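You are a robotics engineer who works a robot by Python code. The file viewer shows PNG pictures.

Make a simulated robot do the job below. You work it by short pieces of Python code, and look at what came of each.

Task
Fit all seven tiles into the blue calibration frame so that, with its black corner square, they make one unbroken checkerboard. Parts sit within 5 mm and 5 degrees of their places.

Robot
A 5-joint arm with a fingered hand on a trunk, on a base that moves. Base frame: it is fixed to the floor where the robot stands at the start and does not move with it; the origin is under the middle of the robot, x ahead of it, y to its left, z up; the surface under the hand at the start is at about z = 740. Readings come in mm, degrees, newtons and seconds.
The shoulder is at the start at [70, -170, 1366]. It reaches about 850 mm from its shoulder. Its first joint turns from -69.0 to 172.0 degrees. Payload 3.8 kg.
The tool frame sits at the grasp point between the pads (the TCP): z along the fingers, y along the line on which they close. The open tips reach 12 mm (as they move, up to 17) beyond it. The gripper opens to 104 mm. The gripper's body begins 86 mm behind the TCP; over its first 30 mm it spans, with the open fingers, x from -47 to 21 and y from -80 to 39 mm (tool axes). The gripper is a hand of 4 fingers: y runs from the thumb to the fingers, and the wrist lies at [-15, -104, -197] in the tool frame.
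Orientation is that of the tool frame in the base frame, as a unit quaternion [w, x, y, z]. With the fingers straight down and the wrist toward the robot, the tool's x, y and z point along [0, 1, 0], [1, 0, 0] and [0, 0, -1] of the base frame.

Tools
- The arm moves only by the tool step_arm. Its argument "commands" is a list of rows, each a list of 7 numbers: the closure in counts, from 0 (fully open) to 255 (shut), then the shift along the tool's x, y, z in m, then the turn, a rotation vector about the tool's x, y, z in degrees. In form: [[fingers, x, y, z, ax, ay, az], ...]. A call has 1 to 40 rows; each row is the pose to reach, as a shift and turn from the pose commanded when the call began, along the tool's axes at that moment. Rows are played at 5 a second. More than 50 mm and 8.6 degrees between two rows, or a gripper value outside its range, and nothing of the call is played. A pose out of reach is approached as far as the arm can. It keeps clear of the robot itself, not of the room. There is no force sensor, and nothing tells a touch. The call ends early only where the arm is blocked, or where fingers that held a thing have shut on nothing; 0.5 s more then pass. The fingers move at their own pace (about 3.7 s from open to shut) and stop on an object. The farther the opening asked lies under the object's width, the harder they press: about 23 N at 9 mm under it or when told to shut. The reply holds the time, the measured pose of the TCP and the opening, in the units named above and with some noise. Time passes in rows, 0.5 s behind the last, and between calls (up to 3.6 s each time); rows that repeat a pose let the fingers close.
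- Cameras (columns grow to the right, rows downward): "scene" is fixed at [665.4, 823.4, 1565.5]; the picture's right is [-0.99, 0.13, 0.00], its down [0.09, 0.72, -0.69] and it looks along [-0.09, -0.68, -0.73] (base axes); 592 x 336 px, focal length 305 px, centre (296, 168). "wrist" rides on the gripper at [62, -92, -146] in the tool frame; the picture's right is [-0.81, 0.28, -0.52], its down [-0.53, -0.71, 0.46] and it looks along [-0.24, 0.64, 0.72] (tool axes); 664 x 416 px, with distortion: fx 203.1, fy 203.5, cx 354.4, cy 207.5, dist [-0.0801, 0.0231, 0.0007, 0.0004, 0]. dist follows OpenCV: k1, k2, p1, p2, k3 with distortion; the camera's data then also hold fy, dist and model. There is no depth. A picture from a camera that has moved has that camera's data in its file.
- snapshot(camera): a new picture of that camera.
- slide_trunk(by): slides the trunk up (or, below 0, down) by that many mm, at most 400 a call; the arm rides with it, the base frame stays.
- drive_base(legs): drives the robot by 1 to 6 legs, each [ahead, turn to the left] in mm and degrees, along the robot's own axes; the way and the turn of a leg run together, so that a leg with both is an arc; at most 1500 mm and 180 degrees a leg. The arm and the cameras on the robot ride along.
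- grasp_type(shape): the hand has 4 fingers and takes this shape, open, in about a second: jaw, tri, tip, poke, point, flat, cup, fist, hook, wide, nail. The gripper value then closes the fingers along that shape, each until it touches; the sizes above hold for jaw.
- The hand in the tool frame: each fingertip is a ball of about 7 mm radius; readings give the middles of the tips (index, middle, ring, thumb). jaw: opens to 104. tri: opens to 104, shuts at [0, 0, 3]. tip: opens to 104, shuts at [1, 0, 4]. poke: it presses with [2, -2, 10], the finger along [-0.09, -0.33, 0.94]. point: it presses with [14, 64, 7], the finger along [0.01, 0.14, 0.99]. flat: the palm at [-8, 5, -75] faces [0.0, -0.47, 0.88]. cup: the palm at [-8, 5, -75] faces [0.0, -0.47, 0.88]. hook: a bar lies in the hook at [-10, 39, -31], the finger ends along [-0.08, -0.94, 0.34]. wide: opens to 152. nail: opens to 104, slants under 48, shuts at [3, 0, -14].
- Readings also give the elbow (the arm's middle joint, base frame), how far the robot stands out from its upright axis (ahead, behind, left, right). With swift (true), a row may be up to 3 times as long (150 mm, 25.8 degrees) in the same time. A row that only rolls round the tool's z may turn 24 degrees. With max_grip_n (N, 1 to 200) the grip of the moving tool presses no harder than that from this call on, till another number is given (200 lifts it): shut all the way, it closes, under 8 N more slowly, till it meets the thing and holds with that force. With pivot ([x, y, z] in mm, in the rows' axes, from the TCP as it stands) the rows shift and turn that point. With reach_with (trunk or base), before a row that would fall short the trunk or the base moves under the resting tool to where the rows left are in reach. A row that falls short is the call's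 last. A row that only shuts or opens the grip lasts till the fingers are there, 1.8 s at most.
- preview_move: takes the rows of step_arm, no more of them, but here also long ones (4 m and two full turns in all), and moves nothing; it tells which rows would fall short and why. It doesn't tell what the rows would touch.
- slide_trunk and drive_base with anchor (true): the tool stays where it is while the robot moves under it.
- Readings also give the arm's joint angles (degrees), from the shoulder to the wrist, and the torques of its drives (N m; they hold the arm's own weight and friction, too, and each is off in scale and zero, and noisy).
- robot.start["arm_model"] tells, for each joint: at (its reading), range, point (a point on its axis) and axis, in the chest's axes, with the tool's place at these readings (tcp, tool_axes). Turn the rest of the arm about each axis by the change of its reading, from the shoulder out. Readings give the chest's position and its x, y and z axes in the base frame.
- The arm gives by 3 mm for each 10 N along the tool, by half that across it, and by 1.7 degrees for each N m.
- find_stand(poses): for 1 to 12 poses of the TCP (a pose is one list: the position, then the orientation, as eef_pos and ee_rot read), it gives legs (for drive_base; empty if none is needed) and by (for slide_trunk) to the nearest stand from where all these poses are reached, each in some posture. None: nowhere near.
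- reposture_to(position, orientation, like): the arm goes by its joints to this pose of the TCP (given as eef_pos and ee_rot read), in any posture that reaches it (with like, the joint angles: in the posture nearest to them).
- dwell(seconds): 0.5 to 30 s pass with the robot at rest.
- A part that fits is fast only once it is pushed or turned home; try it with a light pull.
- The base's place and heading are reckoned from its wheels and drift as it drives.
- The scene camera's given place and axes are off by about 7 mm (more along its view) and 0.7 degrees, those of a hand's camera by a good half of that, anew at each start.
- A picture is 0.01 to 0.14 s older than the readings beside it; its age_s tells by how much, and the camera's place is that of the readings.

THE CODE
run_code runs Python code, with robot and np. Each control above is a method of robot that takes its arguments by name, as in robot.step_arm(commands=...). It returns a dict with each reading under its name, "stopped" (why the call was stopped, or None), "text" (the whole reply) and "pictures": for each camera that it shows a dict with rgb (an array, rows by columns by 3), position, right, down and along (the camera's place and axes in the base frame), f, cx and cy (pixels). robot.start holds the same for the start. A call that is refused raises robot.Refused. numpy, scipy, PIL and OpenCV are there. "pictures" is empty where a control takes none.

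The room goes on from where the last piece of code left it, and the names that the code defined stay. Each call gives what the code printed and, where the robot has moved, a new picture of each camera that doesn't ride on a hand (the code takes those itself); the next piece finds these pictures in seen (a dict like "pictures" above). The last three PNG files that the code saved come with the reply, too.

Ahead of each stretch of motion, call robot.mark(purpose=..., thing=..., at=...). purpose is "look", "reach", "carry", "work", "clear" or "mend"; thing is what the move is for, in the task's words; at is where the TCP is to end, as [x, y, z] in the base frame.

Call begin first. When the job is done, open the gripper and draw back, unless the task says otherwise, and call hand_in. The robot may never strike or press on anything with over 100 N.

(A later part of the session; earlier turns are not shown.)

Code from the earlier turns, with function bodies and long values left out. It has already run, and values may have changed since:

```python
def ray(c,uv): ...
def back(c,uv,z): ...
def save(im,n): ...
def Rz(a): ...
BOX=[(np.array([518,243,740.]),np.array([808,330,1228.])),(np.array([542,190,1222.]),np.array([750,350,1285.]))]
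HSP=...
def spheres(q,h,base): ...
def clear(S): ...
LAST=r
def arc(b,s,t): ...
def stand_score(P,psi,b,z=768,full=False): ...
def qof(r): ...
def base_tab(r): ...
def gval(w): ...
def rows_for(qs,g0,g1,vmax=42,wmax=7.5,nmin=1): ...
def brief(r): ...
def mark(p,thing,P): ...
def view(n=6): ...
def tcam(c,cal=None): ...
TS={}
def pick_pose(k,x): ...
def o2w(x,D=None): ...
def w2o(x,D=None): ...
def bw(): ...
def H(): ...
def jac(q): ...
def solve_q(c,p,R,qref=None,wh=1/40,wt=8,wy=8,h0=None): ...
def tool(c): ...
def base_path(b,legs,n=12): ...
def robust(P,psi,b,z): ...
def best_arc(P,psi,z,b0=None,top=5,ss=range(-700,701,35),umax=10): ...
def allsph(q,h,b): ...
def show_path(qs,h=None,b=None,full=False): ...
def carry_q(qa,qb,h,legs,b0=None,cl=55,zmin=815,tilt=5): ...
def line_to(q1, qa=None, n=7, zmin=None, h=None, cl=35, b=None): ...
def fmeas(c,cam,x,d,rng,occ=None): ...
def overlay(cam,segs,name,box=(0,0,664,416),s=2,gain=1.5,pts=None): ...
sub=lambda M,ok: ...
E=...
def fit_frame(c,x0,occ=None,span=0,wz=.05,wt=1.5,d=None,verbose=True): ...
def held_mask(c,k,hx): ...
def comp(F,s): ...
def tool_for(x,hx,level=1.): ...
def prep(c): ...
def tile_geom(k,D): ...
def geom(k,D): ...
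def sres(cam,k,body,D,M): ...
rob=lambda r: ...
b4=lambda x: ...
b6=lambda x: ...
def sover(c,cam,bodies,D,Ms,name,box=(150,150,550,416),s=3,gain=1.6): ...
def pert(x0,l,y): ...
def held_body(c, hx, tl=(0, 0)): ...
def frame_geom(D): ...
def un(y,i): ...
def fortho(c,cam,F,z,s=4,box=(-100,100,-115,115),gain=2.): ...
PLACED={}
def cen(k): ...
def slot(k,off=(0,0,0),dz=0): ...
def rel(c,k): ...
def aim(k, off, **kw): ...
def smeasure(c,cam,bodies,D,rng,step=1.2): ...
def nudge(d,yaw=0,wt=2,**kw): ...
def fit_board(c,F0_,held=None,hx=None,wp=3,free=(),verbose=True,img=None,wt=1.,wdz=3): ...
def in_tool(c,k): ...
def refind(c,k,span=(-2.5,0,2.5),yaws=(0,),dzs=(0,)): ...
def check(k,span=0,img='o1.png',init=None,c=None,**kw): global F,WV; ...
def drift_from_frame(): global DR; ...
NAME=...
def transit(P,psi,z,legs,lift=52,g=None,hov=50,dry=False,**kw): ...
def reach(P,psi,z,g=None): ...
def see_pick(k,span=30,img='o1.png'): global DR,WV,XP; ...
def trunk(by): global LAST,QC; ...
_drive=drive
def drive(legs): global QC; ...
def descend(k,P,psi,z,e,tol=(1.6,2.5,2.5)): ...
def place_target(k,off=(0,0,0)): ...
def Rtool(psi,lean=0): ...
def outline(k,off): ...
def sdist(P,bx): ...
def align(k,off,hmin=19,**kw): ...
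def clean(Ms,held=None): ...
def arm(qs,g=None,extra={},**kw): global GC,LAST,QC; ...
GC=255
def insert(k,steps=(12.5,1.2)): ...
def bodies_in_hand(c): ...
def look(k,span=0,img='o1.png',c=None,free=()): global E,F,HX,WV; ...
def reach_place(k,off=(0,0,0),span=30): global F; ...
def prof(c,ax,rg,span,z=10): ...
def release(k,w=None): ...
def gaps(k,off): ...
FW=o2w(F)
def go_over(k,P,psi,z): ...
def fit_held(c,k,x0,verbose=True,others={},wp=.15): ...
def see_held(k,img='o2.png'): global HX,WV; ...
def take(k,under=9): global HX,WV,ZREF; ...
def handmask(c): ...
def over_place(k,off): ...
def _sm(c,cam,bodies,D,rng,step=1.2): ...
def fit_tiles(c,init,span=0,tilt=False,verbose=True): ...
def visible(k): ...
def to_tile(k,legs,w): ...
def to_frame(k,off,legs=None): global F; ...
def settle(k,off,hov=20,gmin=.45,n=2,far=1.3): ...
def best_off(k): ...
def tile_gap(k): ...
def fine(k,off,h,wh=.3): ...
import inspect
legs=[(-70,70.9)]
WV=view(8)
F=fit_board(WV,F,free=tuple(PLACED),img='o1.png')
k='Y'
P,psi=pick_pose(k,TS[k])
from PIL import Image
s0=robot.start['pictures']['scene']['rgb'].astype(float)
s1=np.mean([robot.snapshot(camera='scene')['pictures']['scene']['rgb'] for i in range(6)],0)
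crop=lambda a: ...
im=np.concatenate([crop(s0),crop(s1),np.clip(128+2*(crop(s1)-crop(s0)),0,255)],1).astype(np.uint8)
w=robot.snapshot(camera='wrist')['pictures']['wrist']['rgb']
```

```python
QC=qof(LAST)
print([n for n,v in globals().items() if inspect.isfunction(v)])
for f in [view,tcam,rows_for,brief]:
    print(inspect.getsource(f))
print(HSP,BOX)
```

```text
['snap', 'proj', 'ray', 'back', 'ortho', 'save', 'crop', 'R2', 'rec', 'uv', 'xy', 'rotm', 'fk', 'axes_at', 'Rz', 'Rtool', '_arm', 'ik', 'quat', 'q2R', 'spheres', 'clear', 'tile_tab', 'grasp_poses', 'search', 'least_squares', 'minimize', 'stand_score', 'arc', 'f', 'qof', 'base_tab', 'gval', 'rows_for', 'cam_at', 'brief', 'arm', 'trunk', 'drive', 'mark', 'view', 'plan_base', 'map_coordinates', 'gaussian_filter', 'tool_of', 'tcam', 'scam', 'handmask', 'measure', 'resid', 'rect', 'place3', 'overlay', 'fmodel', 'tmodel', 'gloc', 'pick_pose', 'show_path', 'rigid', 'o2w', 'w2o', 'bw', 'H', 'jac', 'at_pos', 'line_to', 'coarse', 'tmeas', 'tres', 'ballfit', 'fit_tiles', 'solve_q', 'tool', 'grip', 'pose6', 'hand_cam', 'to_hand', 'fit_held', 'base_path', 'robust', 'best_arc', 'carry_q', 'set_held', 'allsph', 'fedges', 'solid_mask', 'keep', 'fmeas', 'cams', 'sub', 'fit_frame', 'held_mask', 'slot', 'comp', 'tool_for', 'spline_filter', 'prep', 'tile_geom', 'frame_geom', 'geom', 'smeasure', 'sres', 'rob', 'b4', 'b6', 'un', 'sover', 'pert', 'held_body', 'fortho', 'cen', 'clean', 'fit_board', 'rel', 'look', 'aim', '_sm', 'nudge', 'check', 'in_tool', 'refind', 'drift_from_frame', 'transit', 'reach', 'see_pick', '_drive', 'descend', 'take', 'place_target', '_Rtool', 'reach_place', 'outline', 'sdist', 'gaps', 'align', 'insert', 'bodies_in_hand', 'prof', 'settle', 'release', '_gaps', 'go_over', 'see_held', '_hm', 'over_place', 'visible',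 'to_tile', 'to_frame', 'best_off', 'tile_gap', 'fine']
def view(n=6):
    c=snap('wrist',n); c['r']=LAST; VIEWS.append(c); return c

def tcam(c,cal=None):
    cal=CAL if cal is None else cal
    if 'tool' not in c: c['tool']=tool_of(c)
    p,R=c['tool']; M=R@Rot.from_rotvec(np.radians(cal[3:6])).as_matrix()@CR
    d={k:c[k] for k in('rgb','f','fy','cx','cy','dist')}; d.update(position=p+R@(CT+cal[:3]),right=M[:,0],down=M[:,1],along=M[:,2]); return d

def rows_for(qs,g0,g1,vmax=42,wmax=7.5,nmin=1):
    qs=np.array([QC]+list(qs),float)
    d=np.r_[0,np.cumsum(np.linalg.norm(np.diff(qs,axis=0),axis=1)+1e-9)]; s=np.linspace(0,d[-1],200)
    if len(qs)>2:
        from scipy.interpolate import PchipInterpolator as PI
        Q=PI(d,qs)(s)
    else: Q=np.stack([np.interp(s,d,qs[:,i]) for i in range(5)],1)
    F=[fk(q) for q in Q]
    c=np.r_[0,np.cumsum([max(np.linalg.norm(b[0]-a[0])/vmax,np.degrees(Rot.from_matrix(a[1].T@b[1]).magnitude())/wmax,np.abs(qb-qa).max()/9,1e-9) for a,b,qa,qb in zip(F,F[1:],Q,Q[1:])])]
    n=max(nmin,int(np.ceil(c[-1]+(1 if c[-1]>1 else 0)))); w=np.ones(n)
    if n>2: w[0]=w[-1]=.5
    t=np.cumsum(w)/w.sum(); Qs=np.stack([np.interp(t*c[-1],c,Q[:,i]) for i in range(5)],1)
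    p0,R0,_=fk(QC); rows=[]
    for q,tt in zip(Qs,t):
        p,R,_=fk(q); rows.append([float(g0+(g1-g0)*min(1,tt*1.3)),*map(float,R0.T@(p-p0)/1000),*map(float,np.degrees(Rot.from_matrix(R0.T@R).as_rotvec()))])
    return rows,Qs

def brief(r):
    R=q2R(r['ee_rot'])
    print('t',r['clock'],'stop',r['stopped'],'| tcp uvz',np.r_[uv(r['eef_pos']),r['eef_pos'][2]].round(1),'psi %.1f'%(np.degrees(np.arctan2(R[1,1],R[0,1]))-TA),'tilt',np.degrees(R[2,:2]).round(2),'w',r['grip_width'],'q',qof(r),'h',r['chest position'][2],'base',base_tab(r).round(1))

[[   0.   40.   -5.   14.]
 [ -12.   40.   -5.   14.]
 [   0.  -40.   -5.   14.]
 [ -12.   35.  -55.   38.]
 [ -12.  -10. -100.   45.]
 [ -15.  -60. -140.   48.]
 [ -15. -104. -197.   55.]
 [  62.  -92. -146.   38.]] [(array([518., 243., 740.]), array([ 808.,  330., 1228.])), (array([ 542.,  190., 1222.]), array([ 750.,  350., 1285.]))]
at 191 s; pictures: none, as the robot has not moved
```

```python
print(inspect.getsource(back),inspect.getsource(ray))
WV=view(6); c=tcam(WV)
pts=[back(c,*(np.array(p)/2-.25),740) if len(inspect.signature(back).parameters)>3 else back(c,np.array(p)/2-.25,740) for p in[(526,497),(468,378),(700,432)]]
print(np.round(pts,1),[o2w([*np.ravel(p)[:2],0]) for p in pts])
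p,R=WV['tool']; ft=np.array(LAST['fingertips'])@R.T+p; print(ft)
a,b=np.ravel(pts[0])[:2],np.ravel(pts[2])[:2]; d=(b-a)/np.linalg.norm(b-a); n=np.array([d[1],-d[0]]); print('tip centre gap',(ft[:,:2]-a)@n, 'knuckle',((R@[22,62,-40]+p)[:2]-a)@n)
print(LAST['joint torques'])
```

```text
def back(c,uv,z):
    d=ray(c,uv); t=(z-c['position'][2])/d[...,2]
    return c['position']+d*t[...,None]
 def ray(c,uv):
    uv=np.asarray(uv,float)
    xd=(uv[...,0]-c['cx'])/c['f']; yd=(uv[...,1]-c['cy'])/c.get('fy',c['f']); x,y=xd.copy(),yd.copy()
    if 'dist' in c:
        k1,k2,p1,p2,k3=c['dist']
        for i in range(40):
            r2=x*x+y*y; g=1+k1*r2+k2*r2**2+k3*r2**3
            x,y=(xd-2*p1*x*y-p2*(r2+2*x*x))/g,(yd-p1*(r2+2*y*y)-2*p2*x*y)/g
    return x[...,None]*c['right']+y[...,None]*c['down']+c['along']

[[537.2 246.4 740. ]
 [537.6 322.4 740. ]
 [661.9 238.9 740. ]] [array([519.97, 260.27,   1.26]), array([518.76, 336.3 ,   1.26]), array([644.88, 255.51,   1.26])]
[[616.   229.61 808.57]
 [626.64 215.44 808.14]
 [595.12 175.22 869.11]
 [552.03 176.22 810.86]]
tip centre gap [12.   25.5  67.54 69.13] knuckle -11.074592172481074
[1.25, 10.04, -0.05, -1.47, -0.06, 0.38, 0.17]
at 191 s; pictures: none, as the robot has not moved
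```

```python
_arm0=arm
def arm(qs,g=None,extra={},**kw):
    global QC
    r=_arm0(qs,g,extra,**kw); d=np.abs(qof(r)-np.array(qs[-1])).max()
    if d>4 or 'short' in r['text']:
        print(r['text'])
        if d>4: QC=qof(r); raise RuntimeError('arm not at its goal')
    return r
P,psi=pick_pose('Y',TS['Y'])
o=best_arc(P,psi-.7,767,top=6,ss=range(-105,36,35))
legs=[(-52,56.5)]
b1=base_path(bw(),legs)[-1]; f_=stand_score(P,psi-.7,b1,767,True); print(b1,f_,robust(P,psi-.7,b1,767))
qc=carry_q(QC,f_[1],H(),legs)
p0,R0=WV['tool']
q1,dh=solve_q(WV,p0+[-28,-36,2],R0,h0=0,wh=5,wt=2,wy=20)
qs=[q1]+line_to(qc,qa=q1,n=5,cl=32); show_path(qs,full=True)
rows,_=rows_for(qs,GC,GC); print(robot.preview_move(commands=rows)['text'])
```

```text
leg -105 55.8 -> [-97. 237. 109.] robust 0.72 score 0.76 [-57.  73.  38.  62.  60.] 1210 box 63 slope 0.718
leg -105 52.8 -> [-99. 237. 106.] robust 0.71 score 0.74 [-57.  76.  41.  60.  61.] 1202 box 57 slope 0.798
leg -105 49.8 -> [-102.  237.  103.] robust 0.70 score 0.74 [-57.  80.  44.  58.  62.] 1193 box 52 slope 1.062
leg -70 55.8 -> [-91. 270. 109.] robust 0.68 score 0.70 [-58.  69.  39.  61.  56.] 1233 box 69 slope 0.598
leg -70 52.8 -> [-93. 270. 106.] robust 0.64 score 0.67 [-58.  72.  43.  59.  57.] 1226 box 62 slope 0.654
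leg -70 46.8 -> [-97. 271. 100.] robust 0.62 score 0.65 [-58.  79.  49.  55.  59.] 1210 box 51 slope 0.966
[-88.37 287.55 109.72] (np.float64(0.684774583059483), array([-57.78,  66.15,  38.43,  61.11,  54.11]), np.float64(1243.7893887532116), np.float64(73.39209482708327), np.float64(0.5571020668875031)) 0.6499413759197813
carry [-51.  67. 111. -15.  64.] [ 299. -383.  815.] psi 6.0
q [-61.25  82.9   73.25  15.32 103.17] dq [-8.65  4.8  -6.75 15.82 10.47] trunk 0.8 left over mm [ 0.1  -0.09 -0.2 ] deg [10.39  6.06  0.04]
[-55.  80.  79.   3.  97.] [561. 204. 813.] tilt 4 box -8 low 802
[-60.  83.  75.  11. 103.] [545. 183. 813.] tilt 11 box 14 low 797
[-62.  83.  71.  20. 100.] [541. 165. 817.] tilt 13 box 28 low 800
[-62.  82.  69.  25.  93.] [529. 156. 816.] tilt 13 box 31 low 799
[-63.  81.  71.  27.  86.] [504. 157. 809.] tilt 13 box 25 low 792
[-63.  81.  77.  26.  83.] [477. 189. 805.] tilt 14 box -7 low 788
[-62.  80.  82.  24.  81.] [451. 221. 805.] tilt 15 box -12 low 789
[-62.  80.  88.  21.  79.] [426. 253. 808.] tilt 17 box 14 low 793
[-60.  79.  95.  16.  76.] [404. 288. 812.] tilt 16 box 36 low 799
[-57.  77. 100.   7.  73.] [407. 311. 813.] tilt 11 box 39 low 803
[-55.  74. 104.  -1.  69.] [409. 330. 815.] tilt 7 box 43 low 804
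[-52.  70. 109. -10.  66.] [407. 343. 815.] tilt 5 box 51 low 803
[-51.  67. 111. -15.  64.] [405. 347. 815.] tilt 5 box 55 low 803
rows 13 box clear -12 lowest 788 tilt 17
every row is in reach
fingertips at the last pose, as now bent (base frame): [[544.0, 198.0, 814.0], [555.0, 183.0, 814.0], [524.0, 137.0, 869.0], [483.0, 141.0, 809.0]]
at 191 s; pictures: scene
```

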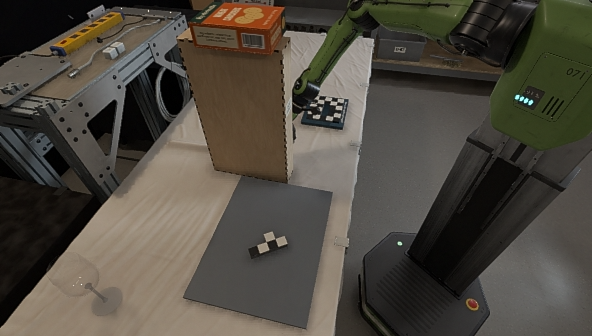

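```python
for l1 in [(0,-12),(-40,-9),(-70,-5),(-100,0)]:
    b=arc(bw(),*l1); print('==',l1,b.round(),'clear along',[round(clear(allsph(QC,H(),x))) for x in base_path(bw(),[l1],6)])
    o=best_arc(P,psi-.7,767,b0=b,top=2,ss=range(-70,71,35)); lg=[(o[0][1],o[0][2])]
    qc=carry_q(QC,o[0][5][1],H(),lg,b0=b); qs=line_to(qc,b=b,cl=42); show_path(qs,b=b)
```

```text
== (0, -12) [-81. 337.  41.] clear along [-18, 11, 39, 67, 95, 122]
leg -70 67.8 -> [-98. 273. 109.] robust 0.68 score 0.71 [-58.  69.  37.  63.  56.] 1226 box 72 slope 0.620
leg -70 64.8 -> [-100.  273.  106.] robust 0.65 score 0.67 [-58.  72.  41.  60.  57.] 1220 box 66 slope 0.672
carry [-54.  72. 108.  -8.  67.] [ 288. -387.  815.] psi 10.0
rows 8 box clear 32 lowest 798 tilt 7
== (-40, -9) [-107.  307.   44.] clear along [-18, 10, 38, 65, 92, 118]
leg -70 58.8 -> [-126.  243.  103.] robust 0.65 score 0.77 [-57.  81.  37.  66.  63.] 1164 box 65 slope 1.287
leg -35 61.8 -> [-116.  275.  106.] robust 0.64 score 0.69 [-58.  73.  36.  65.  58.] 1201 box 74 slope 0.783
carry [-58.  81.  98.   7.  68.] [ 278. -431.  815.] psi 19.0
rows 7 box clear 40 lowest 802 tilt 5
== (-70, -5) [-125.  283.   48.] clear along [-18, 6, 28, 51, 74, 96]
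leg -70 42.8 -> [-149.  219.   91.] robust 0.68 score 0.86 [-54. 100.  41.  69.  73.] 1061 box 52 slope -0.747
leg -35 39.8 -> [-138.  251.   88.] robust 0.63 score 0.75 [-55.  99.  49.  62.  69.] 1100 box 45 slope -0.972
carry [-58.  82.  94.  12.  68.] [ 278. -452.  815.] psi 20.0
rows 7 box clear 40 lowest 802 tilt 5
== (-100, 0) [-141.  257.   53.] clear along [-18, -2, 14, 30, 47, 63]
leg -35 37.8 -> [-151.  224.   91.] robust 0.71 score 0.89 [-54. 100.  40.  69.  72.] 1063 box 54 slope -0.818
leg 0 34.8 -> [-141.  257.   88.] robust 0.67 score 0.79 [-56.  98.  48.  63.  69.] 1101 box 48 slope -0.932
carry [-58.  81.  93.  11.  70.] [ 282. -461.  815.] psi 17.0
rows 7 box clear 40 lowest 801 tilt 5
at 191 s; pictures: none, as the robot has not moved
```

```python
b=arc(base_tab(LAST),-40,-9); mark('mend',NAME['Y'],Rz(b[2])@np.array([278,-431,0.])+[b[0],b[1],815])
drive([(-40,-9)]); print(bw())
o=best_arc(P,psi-.7,767,top=4,ss=[-35,-15,0]); legs=[(o[0][1],o[0][2])]
qc=carry_q(QC,o[0][5][1],H(),legs,cl=60); qs=line_to(qc,cl=45); cl,lo=show_path(qs,full=True); assert cl>30 and lo>790
arm(qs,vmax=35); QC=qof(LAST)
print('clear on the drive',min(clear(allsph(QC,H(),x)) for x in base_path(bw(),legs,30)))
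```

```text
t 191.9 stop None | tcp uvz [528.4  71.2 814.1] psi 25.2 tilt [ 0.5  -0.47] w 67.0 q [-52.7  78.3  80.2  -0.7  92.9] h 1306.1 base [-87.7 306.4  43.2]
[-106.02  306.54   44.41]
leg -35 61.6 -> [-115.  274.  106.] robust 0.66 score 0.69 [-58.  73.  37.  65.  58.] 1202 box 73 slope 0.745
leg -35 58.6 -> [-115.  274.  103.] robust 0.64 score 0.67 [-58.  77.  40.  63.  59.] 1197 box 67 slope 0.850
leg -35 55.6 -> [-116.  275.  100.] robust 0.63 score 0.66 [-58.  80.  44.  61.  60.] 1190 box 61 slope 1.005
leg -15 61.6 -> [-110.  293.  106.] robust 0.62 score 0.65 [-58.  71.  38.  64.  56.] 1217 box 76 slope 0.679
carry [-57.  78. 100.   5.  67.] [ 280. -417.  815.] psi 18.0
[-53.  79.  81.   1.  90.] [511.  93. 815.] tilt 1 box 105 low 805
[-53.  79.  83.   4.  85.] [497. 109. 815.] tilt 1 box 84 low 805
[-55.  80.  84.   7.  81.] [481. 125. 815.] tilt 2 box 64 low 805
[-56.  81.  87.   9.  77.] [459. 140. 814.] tilt 3 box 48 low 804
[-57.  81.  91.   9.  72.] [430. 164. 814.] tilt 4 box 41 low 803
[-57.  80.  97.   7.  69.] [402. 192. 815.] tilt 5 box 52 low 805
[-57.  78. 100.   5.  67.] [386. 205. 815.] tilt 5 box 64 low 805
rows 7 box clear 41 lowest 803 tilt 5
t 193.9 stop None | tcp uvz [401.  196.9 814.5] psi 60.5 tilt [4.63 1.25] w 68.3 q [-57.   78.4 100.7   4.   66.8] h 1305.6 base [-88.2 307.2  43.1]
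clear on the drive 60.44238899813848
at 194 s; pictures: scene
```

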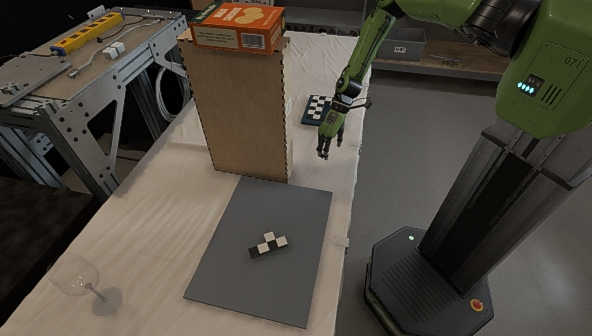

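```python
mark('reach',NAME[k],[*w2o([*P,0])[:2],767])
drive(legs); v=visible(k); print('visible',v,bw())
if v>.7: r_=see_pick(k,span=30); print(stand_score(*pick_pose(k,TS[k]),bw(),767,True))
```

```text
t 197.2 stop None | tcp uvz [235.7 653.9 813.8] psi 122.6 tilt [4.72 1.07] w 68.3 q [-57.2  78.6 100.4   4.7  66.6] h 1305.5 base [-97.5 275.8 104.6]
visible 0.0 [-115.15  275.69  105.87]
at 197 s; pictures: scene
```

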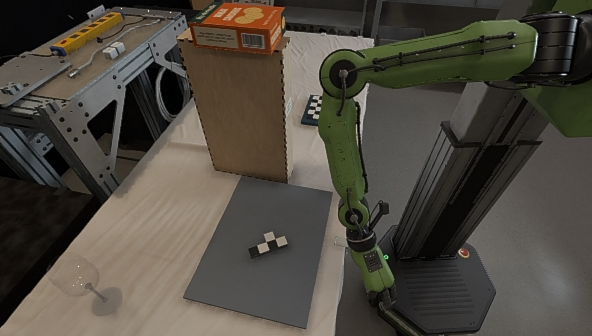

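```python
f_=stand_score(P,psi-.7,bw(),767,True); print(f_)
qs=line_to(f_[1]); cl,lo=show_path(qs,full=True); assert cl>30 and lo>785
arm(qs,vmax=38)
Pp_,psi_,z_,e_=see_pick(k,span=30)
```

```text
(np.float64(0.6839785049293466), array([-57.79,  73.2 ,  36.53,  64.93,  57.97]), np.float64(1202.0396131914774), np.float64(73.6366538586845), np.float64(0.7443985978253069))
[-57.  79.  97.   8.  66.] [227. 666. 814.] tilt 4 box 125 low 805
[-57.  80.  90.  15.  65.] [263. 673. 814.] tilt 3 box 128 low 804
[-57.  80.  83.  22.  64.] [301. 673. 814.] tilt 2 box 128 low 805
[-58.  79.  76.  29.  63.] [338. 665. 815.] tilt 2 box 125 low 806
[-58.  78.  69.  35.  62.] [373. 653. 818.] tilt 1 box 121 low 809
[-58.  77.  62.  42.  61.] [407. 639. 825.] tilt 1 box 117 low 816
[-58.  76.  55.  49.  60.] [439. 622. 834.] tilt 1 box 111 low 825
[-58.  75.  47.  55.  59.] [469. 603. 847.] tilt 1 box 97 low 838
[-58.  74.  40.  62.  58.] [497. 583. 862.] tilt 0 box 81 low 853
[-58.  73.  37.  65.  58.] [510. 572. 871.] tilt 0 box 74 low 862
rows 10 box clear 74 lowest 804 tilt 4
t 199.7 stop None | tcp uvz [533.5 559.4 869.7] psi 123.1 tilt [-0.23 -0.02] w 68.3 q [-57.7  73.1  36.9  64.5  57.7] h 1306.3 base [-97.2 277.5 104.6]
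med res 0.044 tilt [0.11 0.02] {'Y': (array([ 568.61,  600.02,  763.99, -146.5 ]), 139)}
drift [-5.2   0.95  1.51] | tile off the hand x,y [ 4.36 -0.63] yaw -0.2 below 105.1 tilt [-0.23 -0.01]
Traceback (most recent call last):
  File "code108", line 4, in <module>
    Pp_,psi_,z_,e_=see_pick(k,span=30)
                   ~~~~~~~~^^^^^^^^^^^
  File "code52", line 23, in see_pick
    if img: overlay(tcam(WV),[(*[place3(t,XP[j]) for t in tmodel(j,INS)[:2]],(0,255,0)) for j in XP],img)
            ~~~~~~~^^^^^^^^^^^^^^^^^^^^^^^^^^^^^^^^^^^^^^^^^^^^^^^^^^^^^^^^^^^^^^^^^^^^^^^^^^^^^^^^^^^^^^
  File "code32", line 4, in overlay
    im=crop(cam,*box,s,gain).copy()
       ~~~~^^^^^^^^^^^^^^^^^
TypeError: <lambda>() takes 1 positional argument but 7 were given
at 200 s; pictures: scene
```

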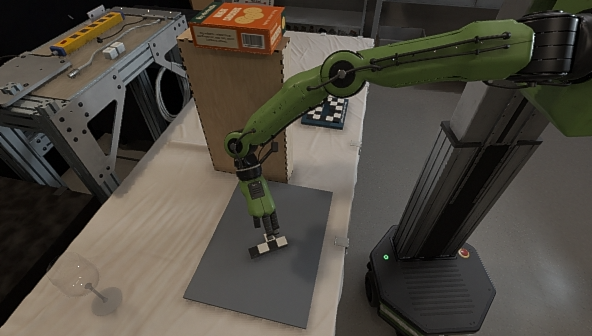

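```python
import linecache,re
src=None
for i in range(1,20):
    t=''.join(linecache.getlines(f'code{i}'))
    m=re.search(r'^def crop\(.*?(?=^\S)',t,re.S|re.M)
    if m: src=m.group(0)
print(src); 
if src: exec(src,globals())
else: print(inspect.getsource(overlay))
Pp_,psi_,z_,e_=see_pick(k,span=6)
```

```text
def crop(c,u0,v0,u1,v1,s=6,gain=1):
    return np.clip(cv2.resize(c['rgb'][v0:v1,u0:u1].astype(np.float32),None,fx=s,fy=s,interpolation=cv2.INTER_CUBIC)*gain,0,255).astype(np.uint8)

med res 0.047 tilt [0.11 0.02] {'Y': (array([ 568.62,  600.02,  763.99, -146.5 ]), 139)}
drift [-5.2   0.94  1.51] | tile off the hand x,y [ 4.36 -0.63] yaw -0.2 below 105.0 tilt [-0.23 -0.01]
at 200 s; pictures: o1.png
```

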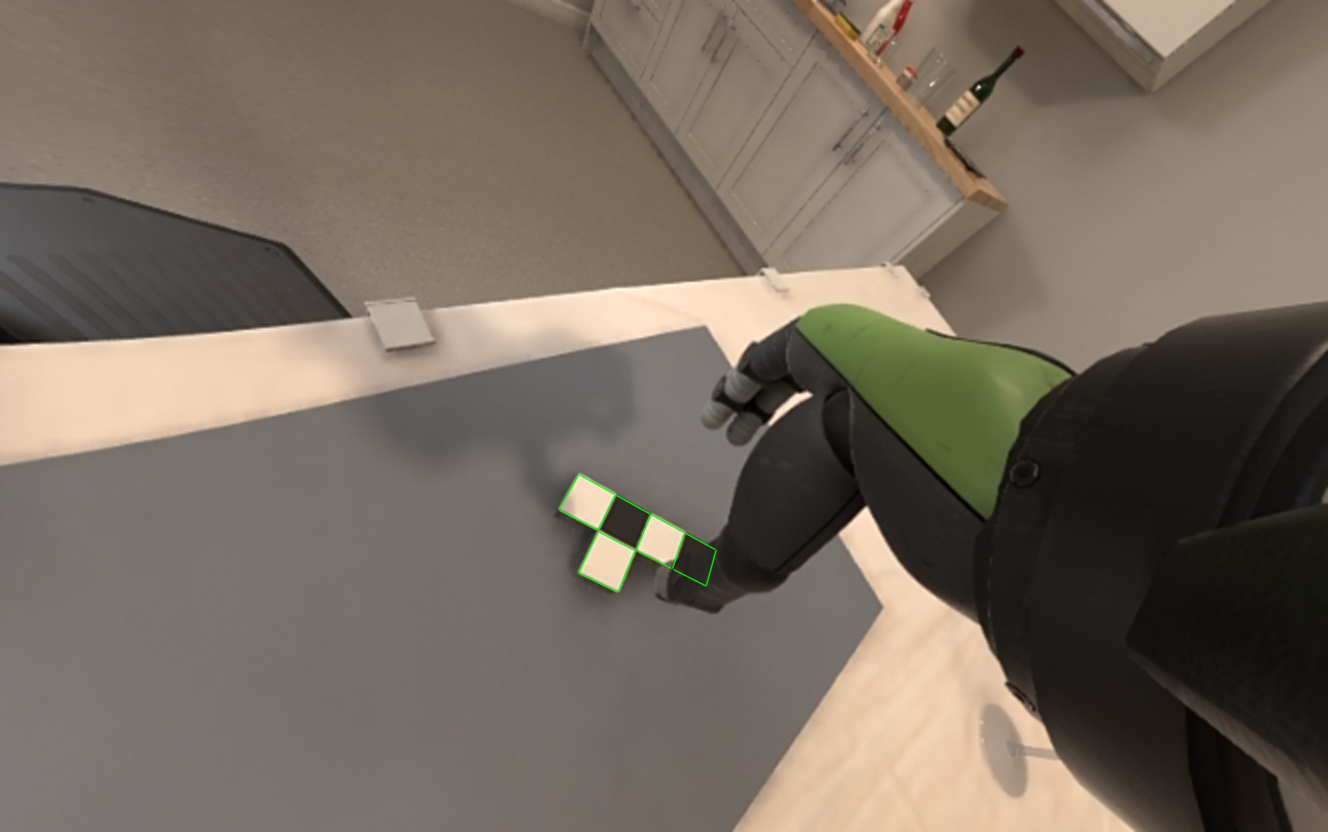

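```python
print([round(clear(allsph(QC,hh,bw()))) for hh in np.linspace(H(),H()-105,6)])
ZG=2.8
Pp_,psi_,z_,e_=descend(k,Pp_,psi_,z_,e_,tol=(5.5,2.5,2.5))
```

```text
[73, 73, 73, 73, 73, 73]
t 201.4 stop None | tcp uvz [534.3 558.6 769.5] psi 123.1 tilt [-0.11 -0.01] w 68.3 q [-57.8  73.2  36.6  64.9  57.8] h 1202.8 base [-97.3 276.  104.6]
med res 0.047 tilt [0.11 0.07] {'Y': (array([ 566.87,  598.07,  763.79, -146.37]), 103)}
drift [-4.9   4.2   1.38] | tile off the hand x,y [ 4.99 -0.18] yaw -0.3 below 3.9 tilt [-0.16 -0.06]
at 201 s; pictures: scene, o1.png
```

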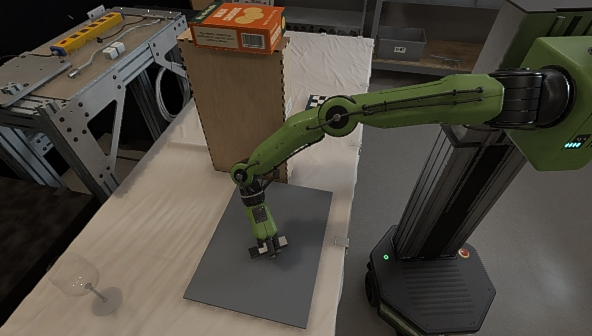

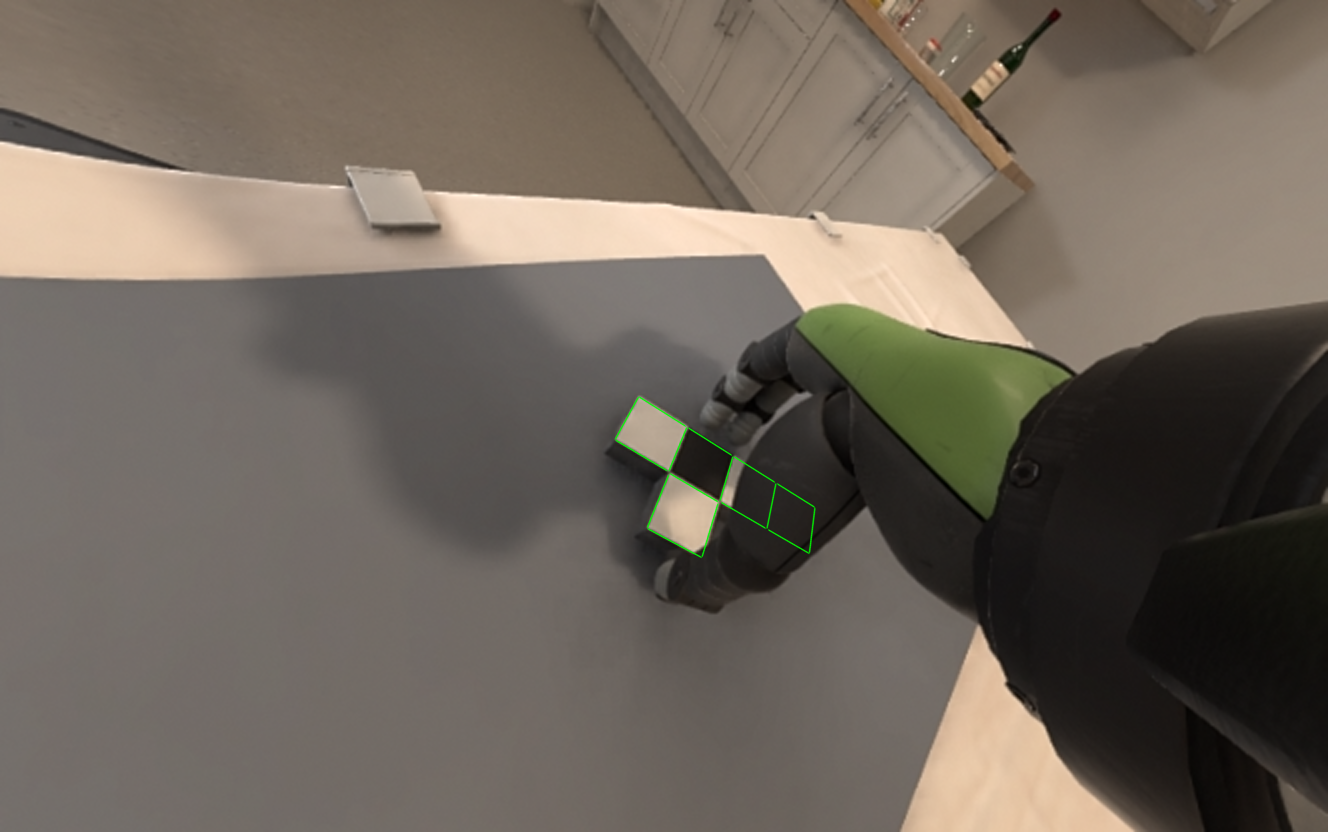

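```python
trunk(-1.2); Pp_,psi_,z_,e_=see_pick(k,span=2,img=None)
assert tool(WV)[2]-z_<3.5
take(k)
```

```text
t 202.1 stop None | tcp uvz [533.5 558.9 765.4] psi 123.1 tilt [-0.22 -0.14] w 68.3 q [-57.8  73.1  36.9  64.3  57.7] h 1202.8 base [-97.  276.2 104.6]
med res 0.047 tilt [0.12 0.07] {'Y': (array([ 569.31,  598.49,  764.1 , -146.42]), 93)}
drift [-6.79  3.23  1.43] | tile off the hand x,y [ 4.53 -0.18] yaw -0.2 below 1.5 tilt [-0.32 -0.07]
t 203.6 stop None | tcp uvz [533.4 559.1 765.4] psi 123.1 tilt [-0.22 -0.14] w 48.1 q [-57.8  73.1  37.   64.3  57.7] h 1202.8 base [-97.  276.2 104.6]
[[8.9, 32.2, 3.5], [-8.4, 33.4, 3.0], [-25.0, -7.6, -60.9], [0.2, -32.0, 3.2]]
held: grip pt [4.18 1.71 0.88] change [-0.36 -0.59  0.07 -0.2  -0.22  0.01] n 126 fit 0.89 sd [0.03 0.06 0.09 0.09 0.08 0.05]
at 204 s; pictures: scene, o2.png
```

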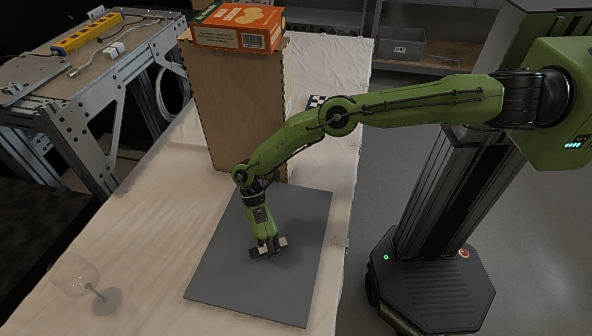

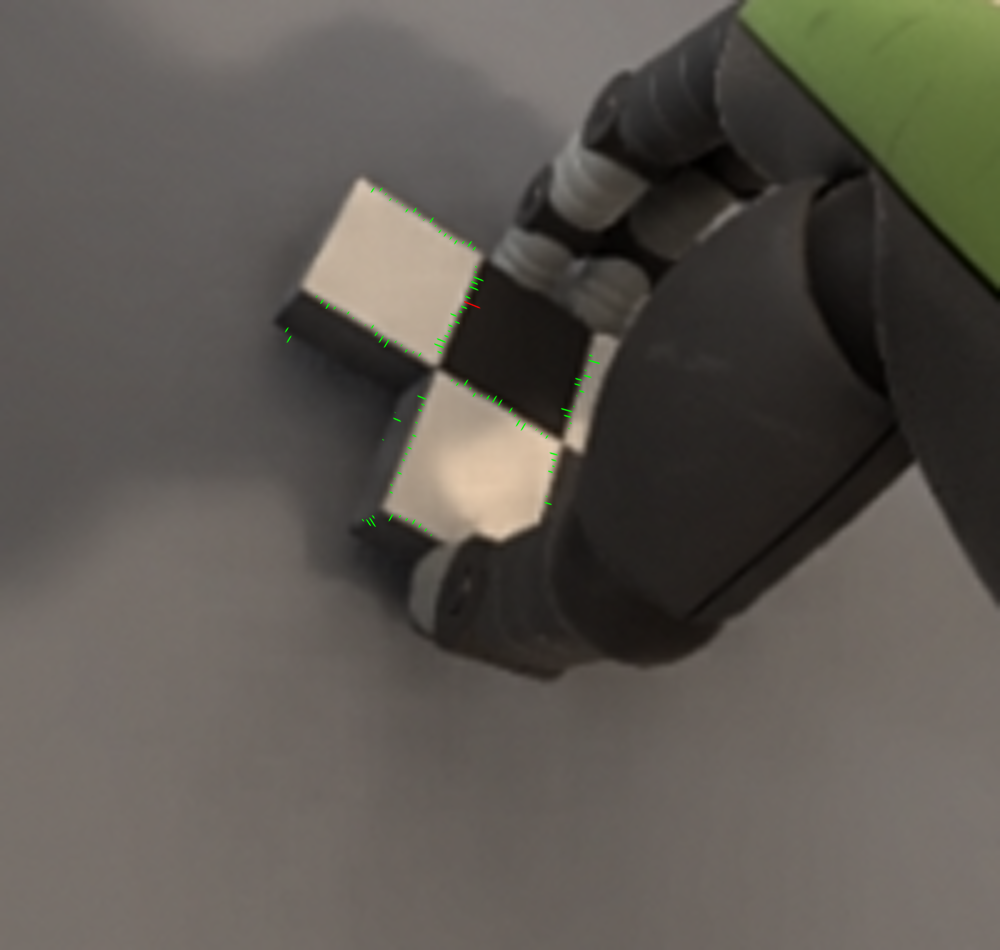

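```python
OFF=(-0.3,0.54,0)
pp,ppsi=place_target(k,OFF); print(pp,ppsi)
o=best_arc(pp[:2],ppsi,pp[2],ss=[-35,0,35],top=8)
for t_ in(-64,-66,-68,-70):
    b1=arc(bw(),0,t_); print(t_,b1.round(),stand_score(pp[:2],ppsi,b1,pp[2],True),robust(pp[:2],ppsi,b1,pp[2]))
print([round(clear(allsph(QC,hh,bw()))) for hh in np.linspace(H(),1420,8)])
```

```text
[445.53 -97.96 766.39] 0.1935703606643879
leg 0 -63.0 -> [-111.  277.   43.] robust 1.20 score 1.20 [-44.  57.  60.   1.  90.] 1344 box 286 slope 0.136
leg -35 -63.0 -> [-120.  245.   43.] robust 1.20 score 1.20 [-45.  59.  68.  -6.  92.] 1335 box 286 slope 0.121
leg 35 -63.0 -> [-102.  309.   43.] robust 1.20 score 1.20 [-43.  56.  53.   8.  88.] 1346 box 286 slope 0.159
leg 0 -66.0 -> [-111.  277.   40.] robust 1.20 score 1.20 [-47.  62.  67.  -3.  93.] 1322 box 286 slope 0.154
leg -35 -66.0 -> [-120.  245.   40.] robust 1.20 score 1.20 [-49.  65.  74. -10.  96.] 1310 box 286 slope 0.177
leg 35 -66.0 -> [-101.  309.   40.] robust 1.20 score 1.20 [-46.  60.  60.   4.  90.] 1328 box 286 slope 0.165
leg 0 -69.0 -> [-111.  277.   37.] robust 1.20 score 1.20 [-49.  67.  73.  -6.  96.] 1300 box 286 slope 0.205
leg 35 -69.0 -> [-100.  308.   37.] robust 1.20 score 1.20 [-48.  64.  66.   0.  93.] 1310 box 286 slope 0.210
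-64 [-111.  277.   42.] (1.2, array([-45.01,  58.36,  62.42,  -0.55,  90.6 ]), np.float64(1336.9533901897146), np.float64(286.2718231675936), np.float64(0.14131207408063448)) 1.2
-66 [-111.  277.   40.] (1.2, array([-46.92,  61.66,  67.04,  -3.01,  92.69]), np.float64(1322.2665203168067), np.float64(286.27689654276196), np.float64(0.1541367690089917)) 1.2
-68 [-111.  277.   38.] (1.2, array([-48.6 ,  65.09,  71.14,  -5.15,  94.84]), np.float64(1307.7897148229417), np.float64(286.27230044182596), np.float64(0.19158017151589005)) 1.2
-70 [-111.  277.   36.] (1.2, array([-50.1 ,  68.66,  74.8 ,  -7.03,  97.07]), np.float64(1293.5381319575008), np.float64(286.27244893299354), np.float64(0.22093842964212274)) 1.1925797810288703
[74, 74, 74, 74, 74, 71, 65, 65]
at 204 s; pictures: none, as the robot has not moved
```

```python
legs=[(0,-71)]
f_=stand_score(pp[:2],ppsi,base_path(bw(),legs)[-1],pp[2],True); print(f_)
mark('carry',NAME[k],[*w2o([*pp[:2],0])[:2],pp[2]])
trunk(f_[2]+62-H()); see_held(k); assert LAST['grip_width']>46.5
qc=carry_q(QC,f_[1],H(),legs,zmin=826,cl=60); qs=line_to(qc,cl=45); cl,lo=show_path(qs); assert cl>35 and lo>790
arm(qs,vmax=36); QC=qof(LAST)
cl=min(clear(allsph(QC,H(),x)) for x in base_path(bw(),legs,30)); print('clear on the turn',cl); assert cl>45
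drive(legs)
F=w2o(FW); look(k,span=36); print(F-w2o(FW))
```

```text
(1.2, array([-50.8 ,  70.5 ,  76.48,  -7.87,  98.22]), np.float64(1286.5166646388882), np.float64(286.2777880650461), np.float64(0.2389687630193508))
t 205.8 stop None | tcp uvz [533.9 558.5 910.9] psi 123.2 tilt [-0.1  -0.13] w 49.7 q [-57.9  73.2  36.7  64.8  57.8] h 1347.5 base [-96.7 275.2 104.6]
held: grip pt [4.17 1.33 0.92] change [-0.01 -0.38  0.04 -0.27  0.92 -0.1 ] n 144 fit 0.90 sd [0.03 0.05 0.08 0.09 0.09 0.06]
carry [-59.  72.  98.   0.  68.] [ 237. -439.  826.] psi 8.0
rows 9 box clear 78 lowest 799 tilt 5
t 208.2 stop None | tcp uvz [265.7 617.3 827.6] psi 112.2 tilt [ 4.61 -2.35] w 49.7 q [-58.5  72.1  98.6  -0.3  68.3] h 1347.9 base [-97.2 275.9 104.6]
clear on the turn 60.52025011679149
t 211.7 stop None | tcp uvz [348.6  49.5 827.7] psi 42.2 tilt [ 4.48 -2.37] w 49.3 q [-58.5  72.2  98.4   0.   68.3] h 1347.9 base [-97.1 275.7  34.4]
held: grip pt [4.7  1.14 1.  ] change [ 0.53 -0.19  0.08 -0.84 -1.32 -0.3 ] n 133 fit 0.80 sd [0.03 0.05 0.09 0.13 0.09 0.07]
frame [ 470.59 -118.25  755.31   -0.62    0.23   -0.14    0.02] {'F': '181/0.89', 'N': '89/0.87', 'L': '97/0.88', 'U': '158/0.84', 'V': '58/0.89', 'I': '61/0.92', 'T': '132/0.92', 'Y': '133/0.80'} {'N': array([ 0.24,  0.52, -0.23]), 'L': array([0.35, 0.61, 0.02]), 'U': array([-0.71,  0.52, -0.02]), 'V': array([-0.65,  0.25, -0.09]), 'I': array([-0.89, -0.44, -0.12]), 'T': array([ 0.21,  0.35, -0.07])}
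  Y off its place: du -108.17 dv 166.85 yaw 43.40 | height 58.8 (lowest 54.3) tilt [3.62 2.7 ]
[ 5.03  4.75 -0.18  0.14]
at 212 s; pictures: scene, o2.png, o1.png
```

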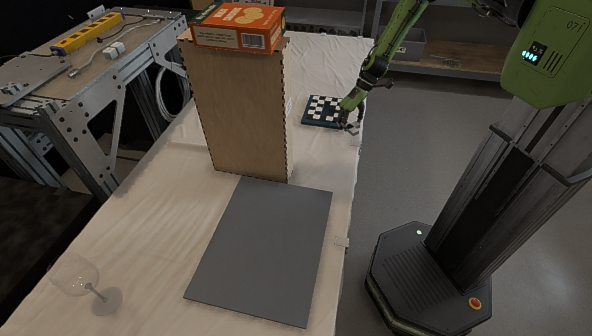

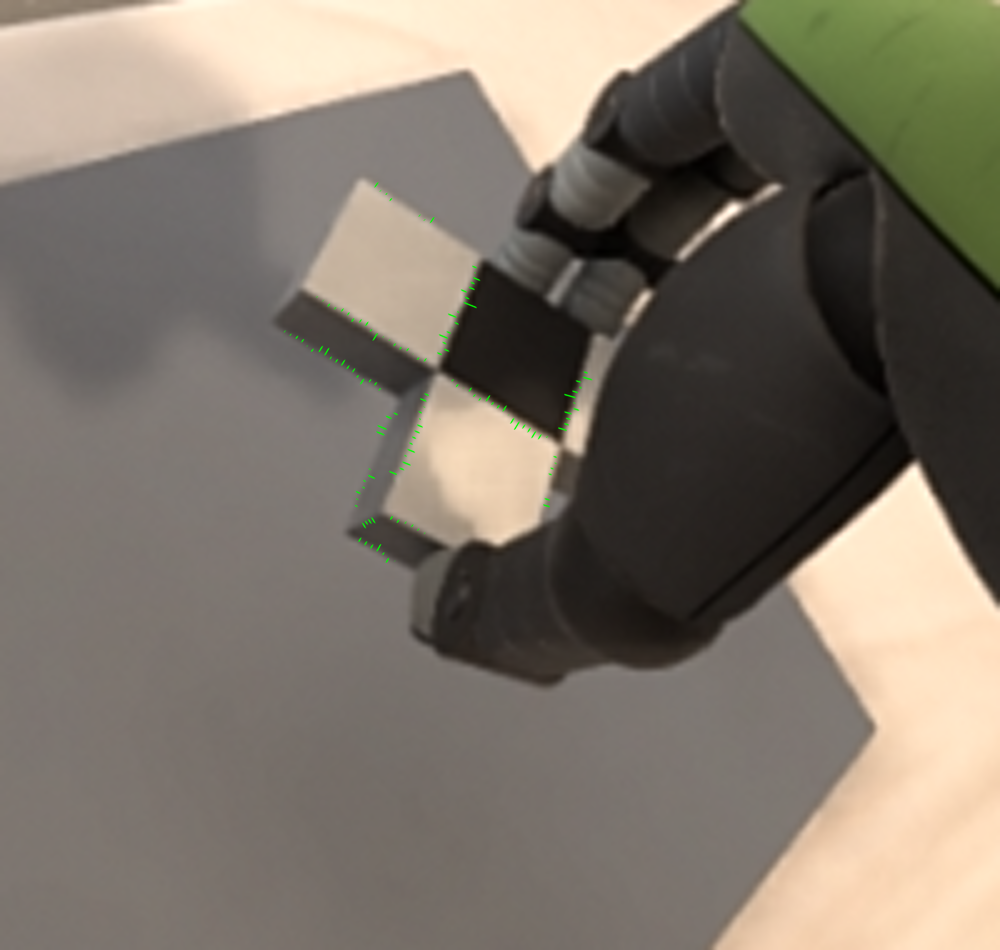

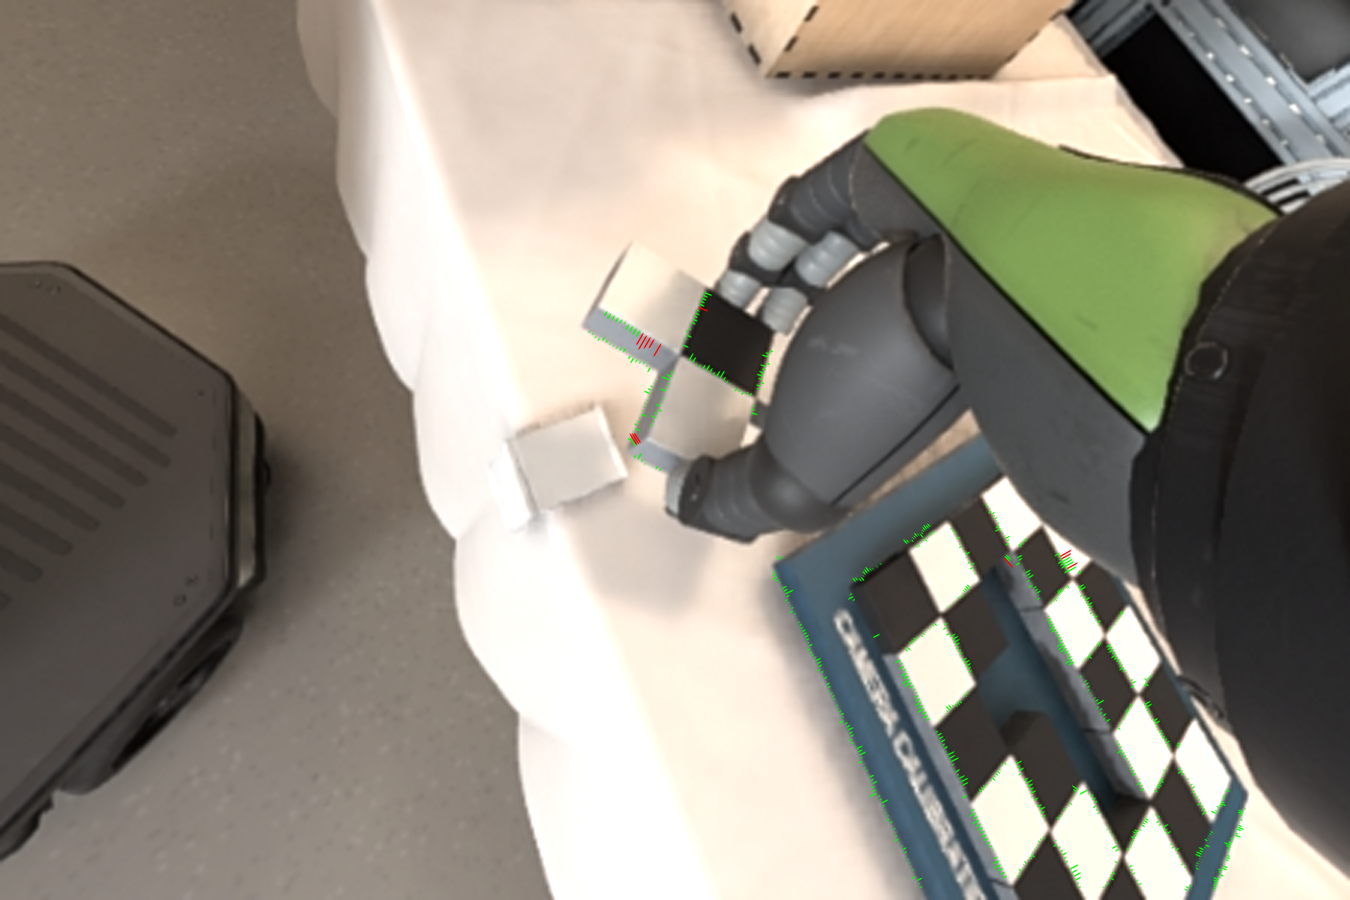

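```python
over_place(k,OFF); print(gaps(k,E[:3]))
```

```text
(np.float64(1.0306399909018822), array([-53.63,  73.57,  77.11,  -7.74, 103.08]), np.float64(1279.3561835076066), np.float64(286.33268371219935), np.float64(0.35795032034850377))
q [-53.01  72.93  76.77  -7.59 102.22] dq [  5.49   0.73 -21.63  -7.59  33.92] trunk -64.7 left over mm [-0.  0.  0.] deg [-0. -0.  0.]
rows 7 box clear 179 lowest 804 tilt 4
t 213.6 stop None | tcp uvz [ 454.8 -109.8  831.5] psi -1.6 tilt [ 0.35 -1.14] w 49.3 q [-52.9  72.6  76.4  -7.3 102.1] h 1347.9 base [-97.4 275.3  34.4]
held: grip pt [4.06 1.41 1.23] change [-0.65  0.27  0.23  0.16  0.61 -0.52] n 132 fit 0.80 sd [0.03 0.06 0.09 0.11 0.1  0.06]
frame [ 470.89 -121.06  755.96   -0.66    0.12    0.06    0.03] {'F': '310/0.89', 'N': '81/0.93', 'L': '138/0.91', 'U': '121/0.88', 'V': '83/0.83', 'I': '18/0.90', 'T': '0/0.00', 'Y': '132/0.80'} {'N': array([ 0.31,  0.56, -0.25]), 'L': array([0.28, 0.64, 0.  ]), 'U': array([-0.7 ,  0.54, -0.03]), 'V': array([-0.69,  0.2 , -0.04]), 'I': array([-0.92, -0.47, -0.11]), 'T': array([ 0.28,  0.37, -0.09])}
  Y off its place: du 0.37 dv 0.38 yaw 0.47 | height 63.9 (lowest 63.3) tilt [ 0.69 -0.05]
{'N': 0.51, 'L': 1.12, 'U': 0.58, 'V': 2.33, 'I': 1.8, 'T': 0.45}
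at 214 s; pictures: scene, o1.png
```

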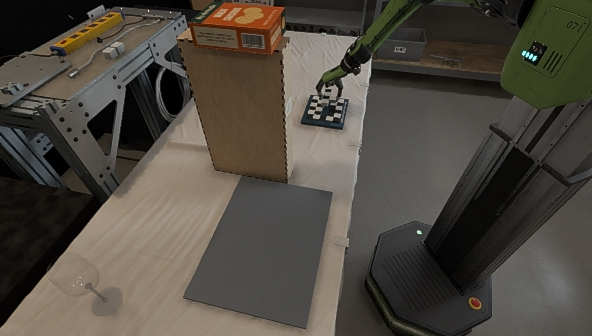

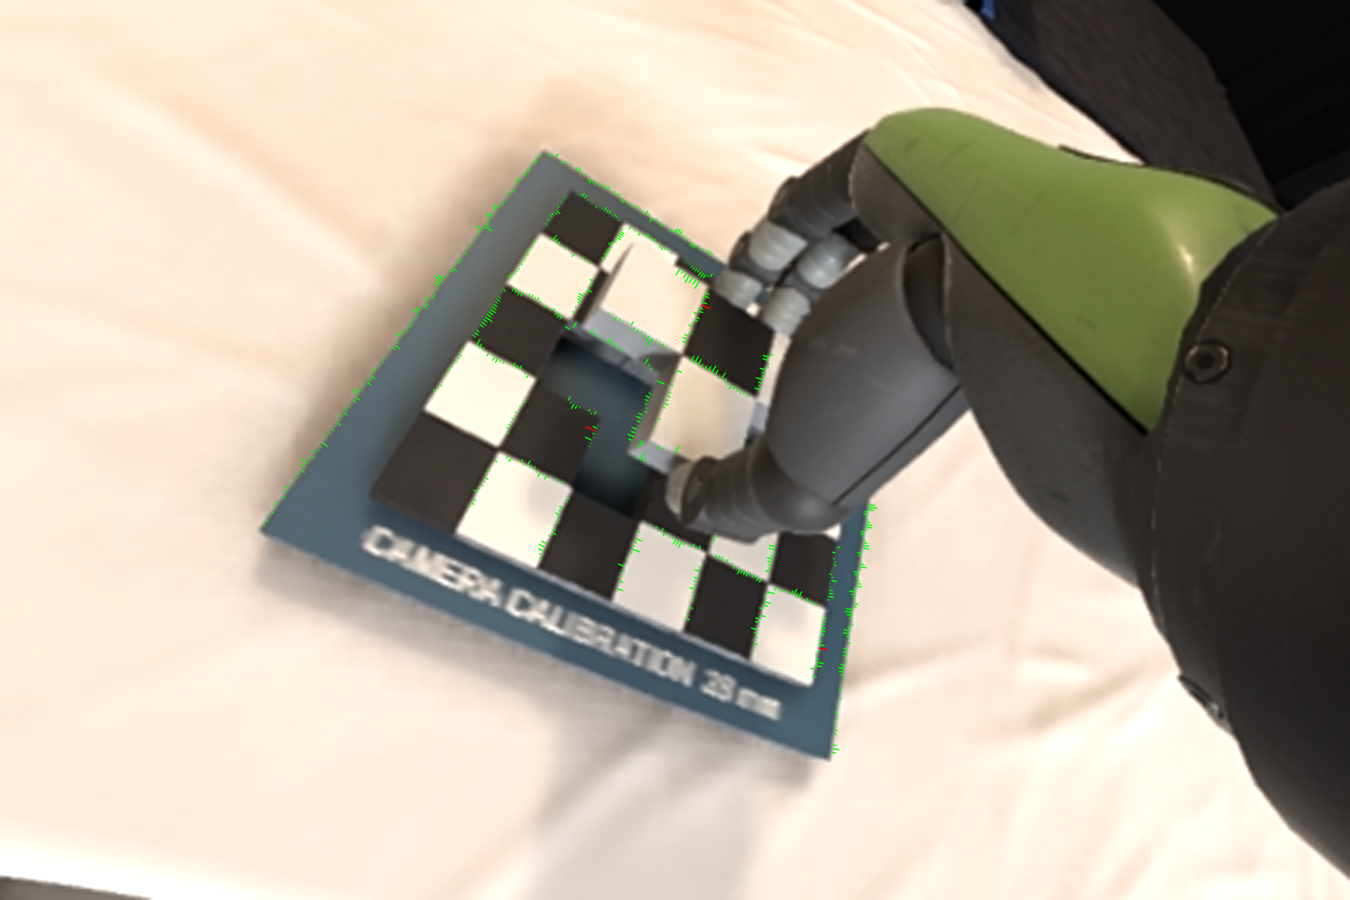

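```python
trunk(20-E[3]); look(k,span=4); print(gaps(k,E[:3]),E)
```

```text
t 214.7 stop None | tcp uvz [ 454.7 -110.1  788.9] psi -1.5 tilt [ 0.39 -0.98] w 49.7 q [-52.9  72.6  76.6  -7.5 102. ] h 1303.9 base [-98.4 275.7  34.4]
held: grip pt [4.06 1.58 1.26] change [0.01 0.17 0.03 0.27 0.51 0.92] n 139 fit 0.87 sd [0.03 0.05 0.08 0.08 0.08 0.06]
frame [ 470.23 -120.42  755.13   -0.73    0.12   -0.07    0.05] {'F': '322/0.87', 'N': '110/0.90', 'L': '123/0.92', 'U': '124/0.81', 'V': '114/0.85', 'I': '52/0.86', 'T': '0/0.00', 'Y': '139/0.87'} {'N': array([ 0.31,  0.56, -0.25]), 'L': array([0.29, 0.63, 0.01]), 'U': array([-0.77,  0.53, -0.06]), 'V': array([-0.67,  0.21, -0.11]), 'I': array([-0.88, -0.43, -0.11]), 'T': array([ 0.28,  0.37, -0.09])}
  Y off its place: du 0.84 dv 1.49 yaw -0.31 | height 20.8 (lowest 19.7) tilt [1.11 0.18]
{'N': 0.39, 'L': 0.11, 'U': -0.09, 'V': 2.26, 'I': 2.92, 'T': 0.68} [ 0.84  1.49 -0.31 20.79  1.11  0.18]
at 215 s; pictures: scene, o1.png
```

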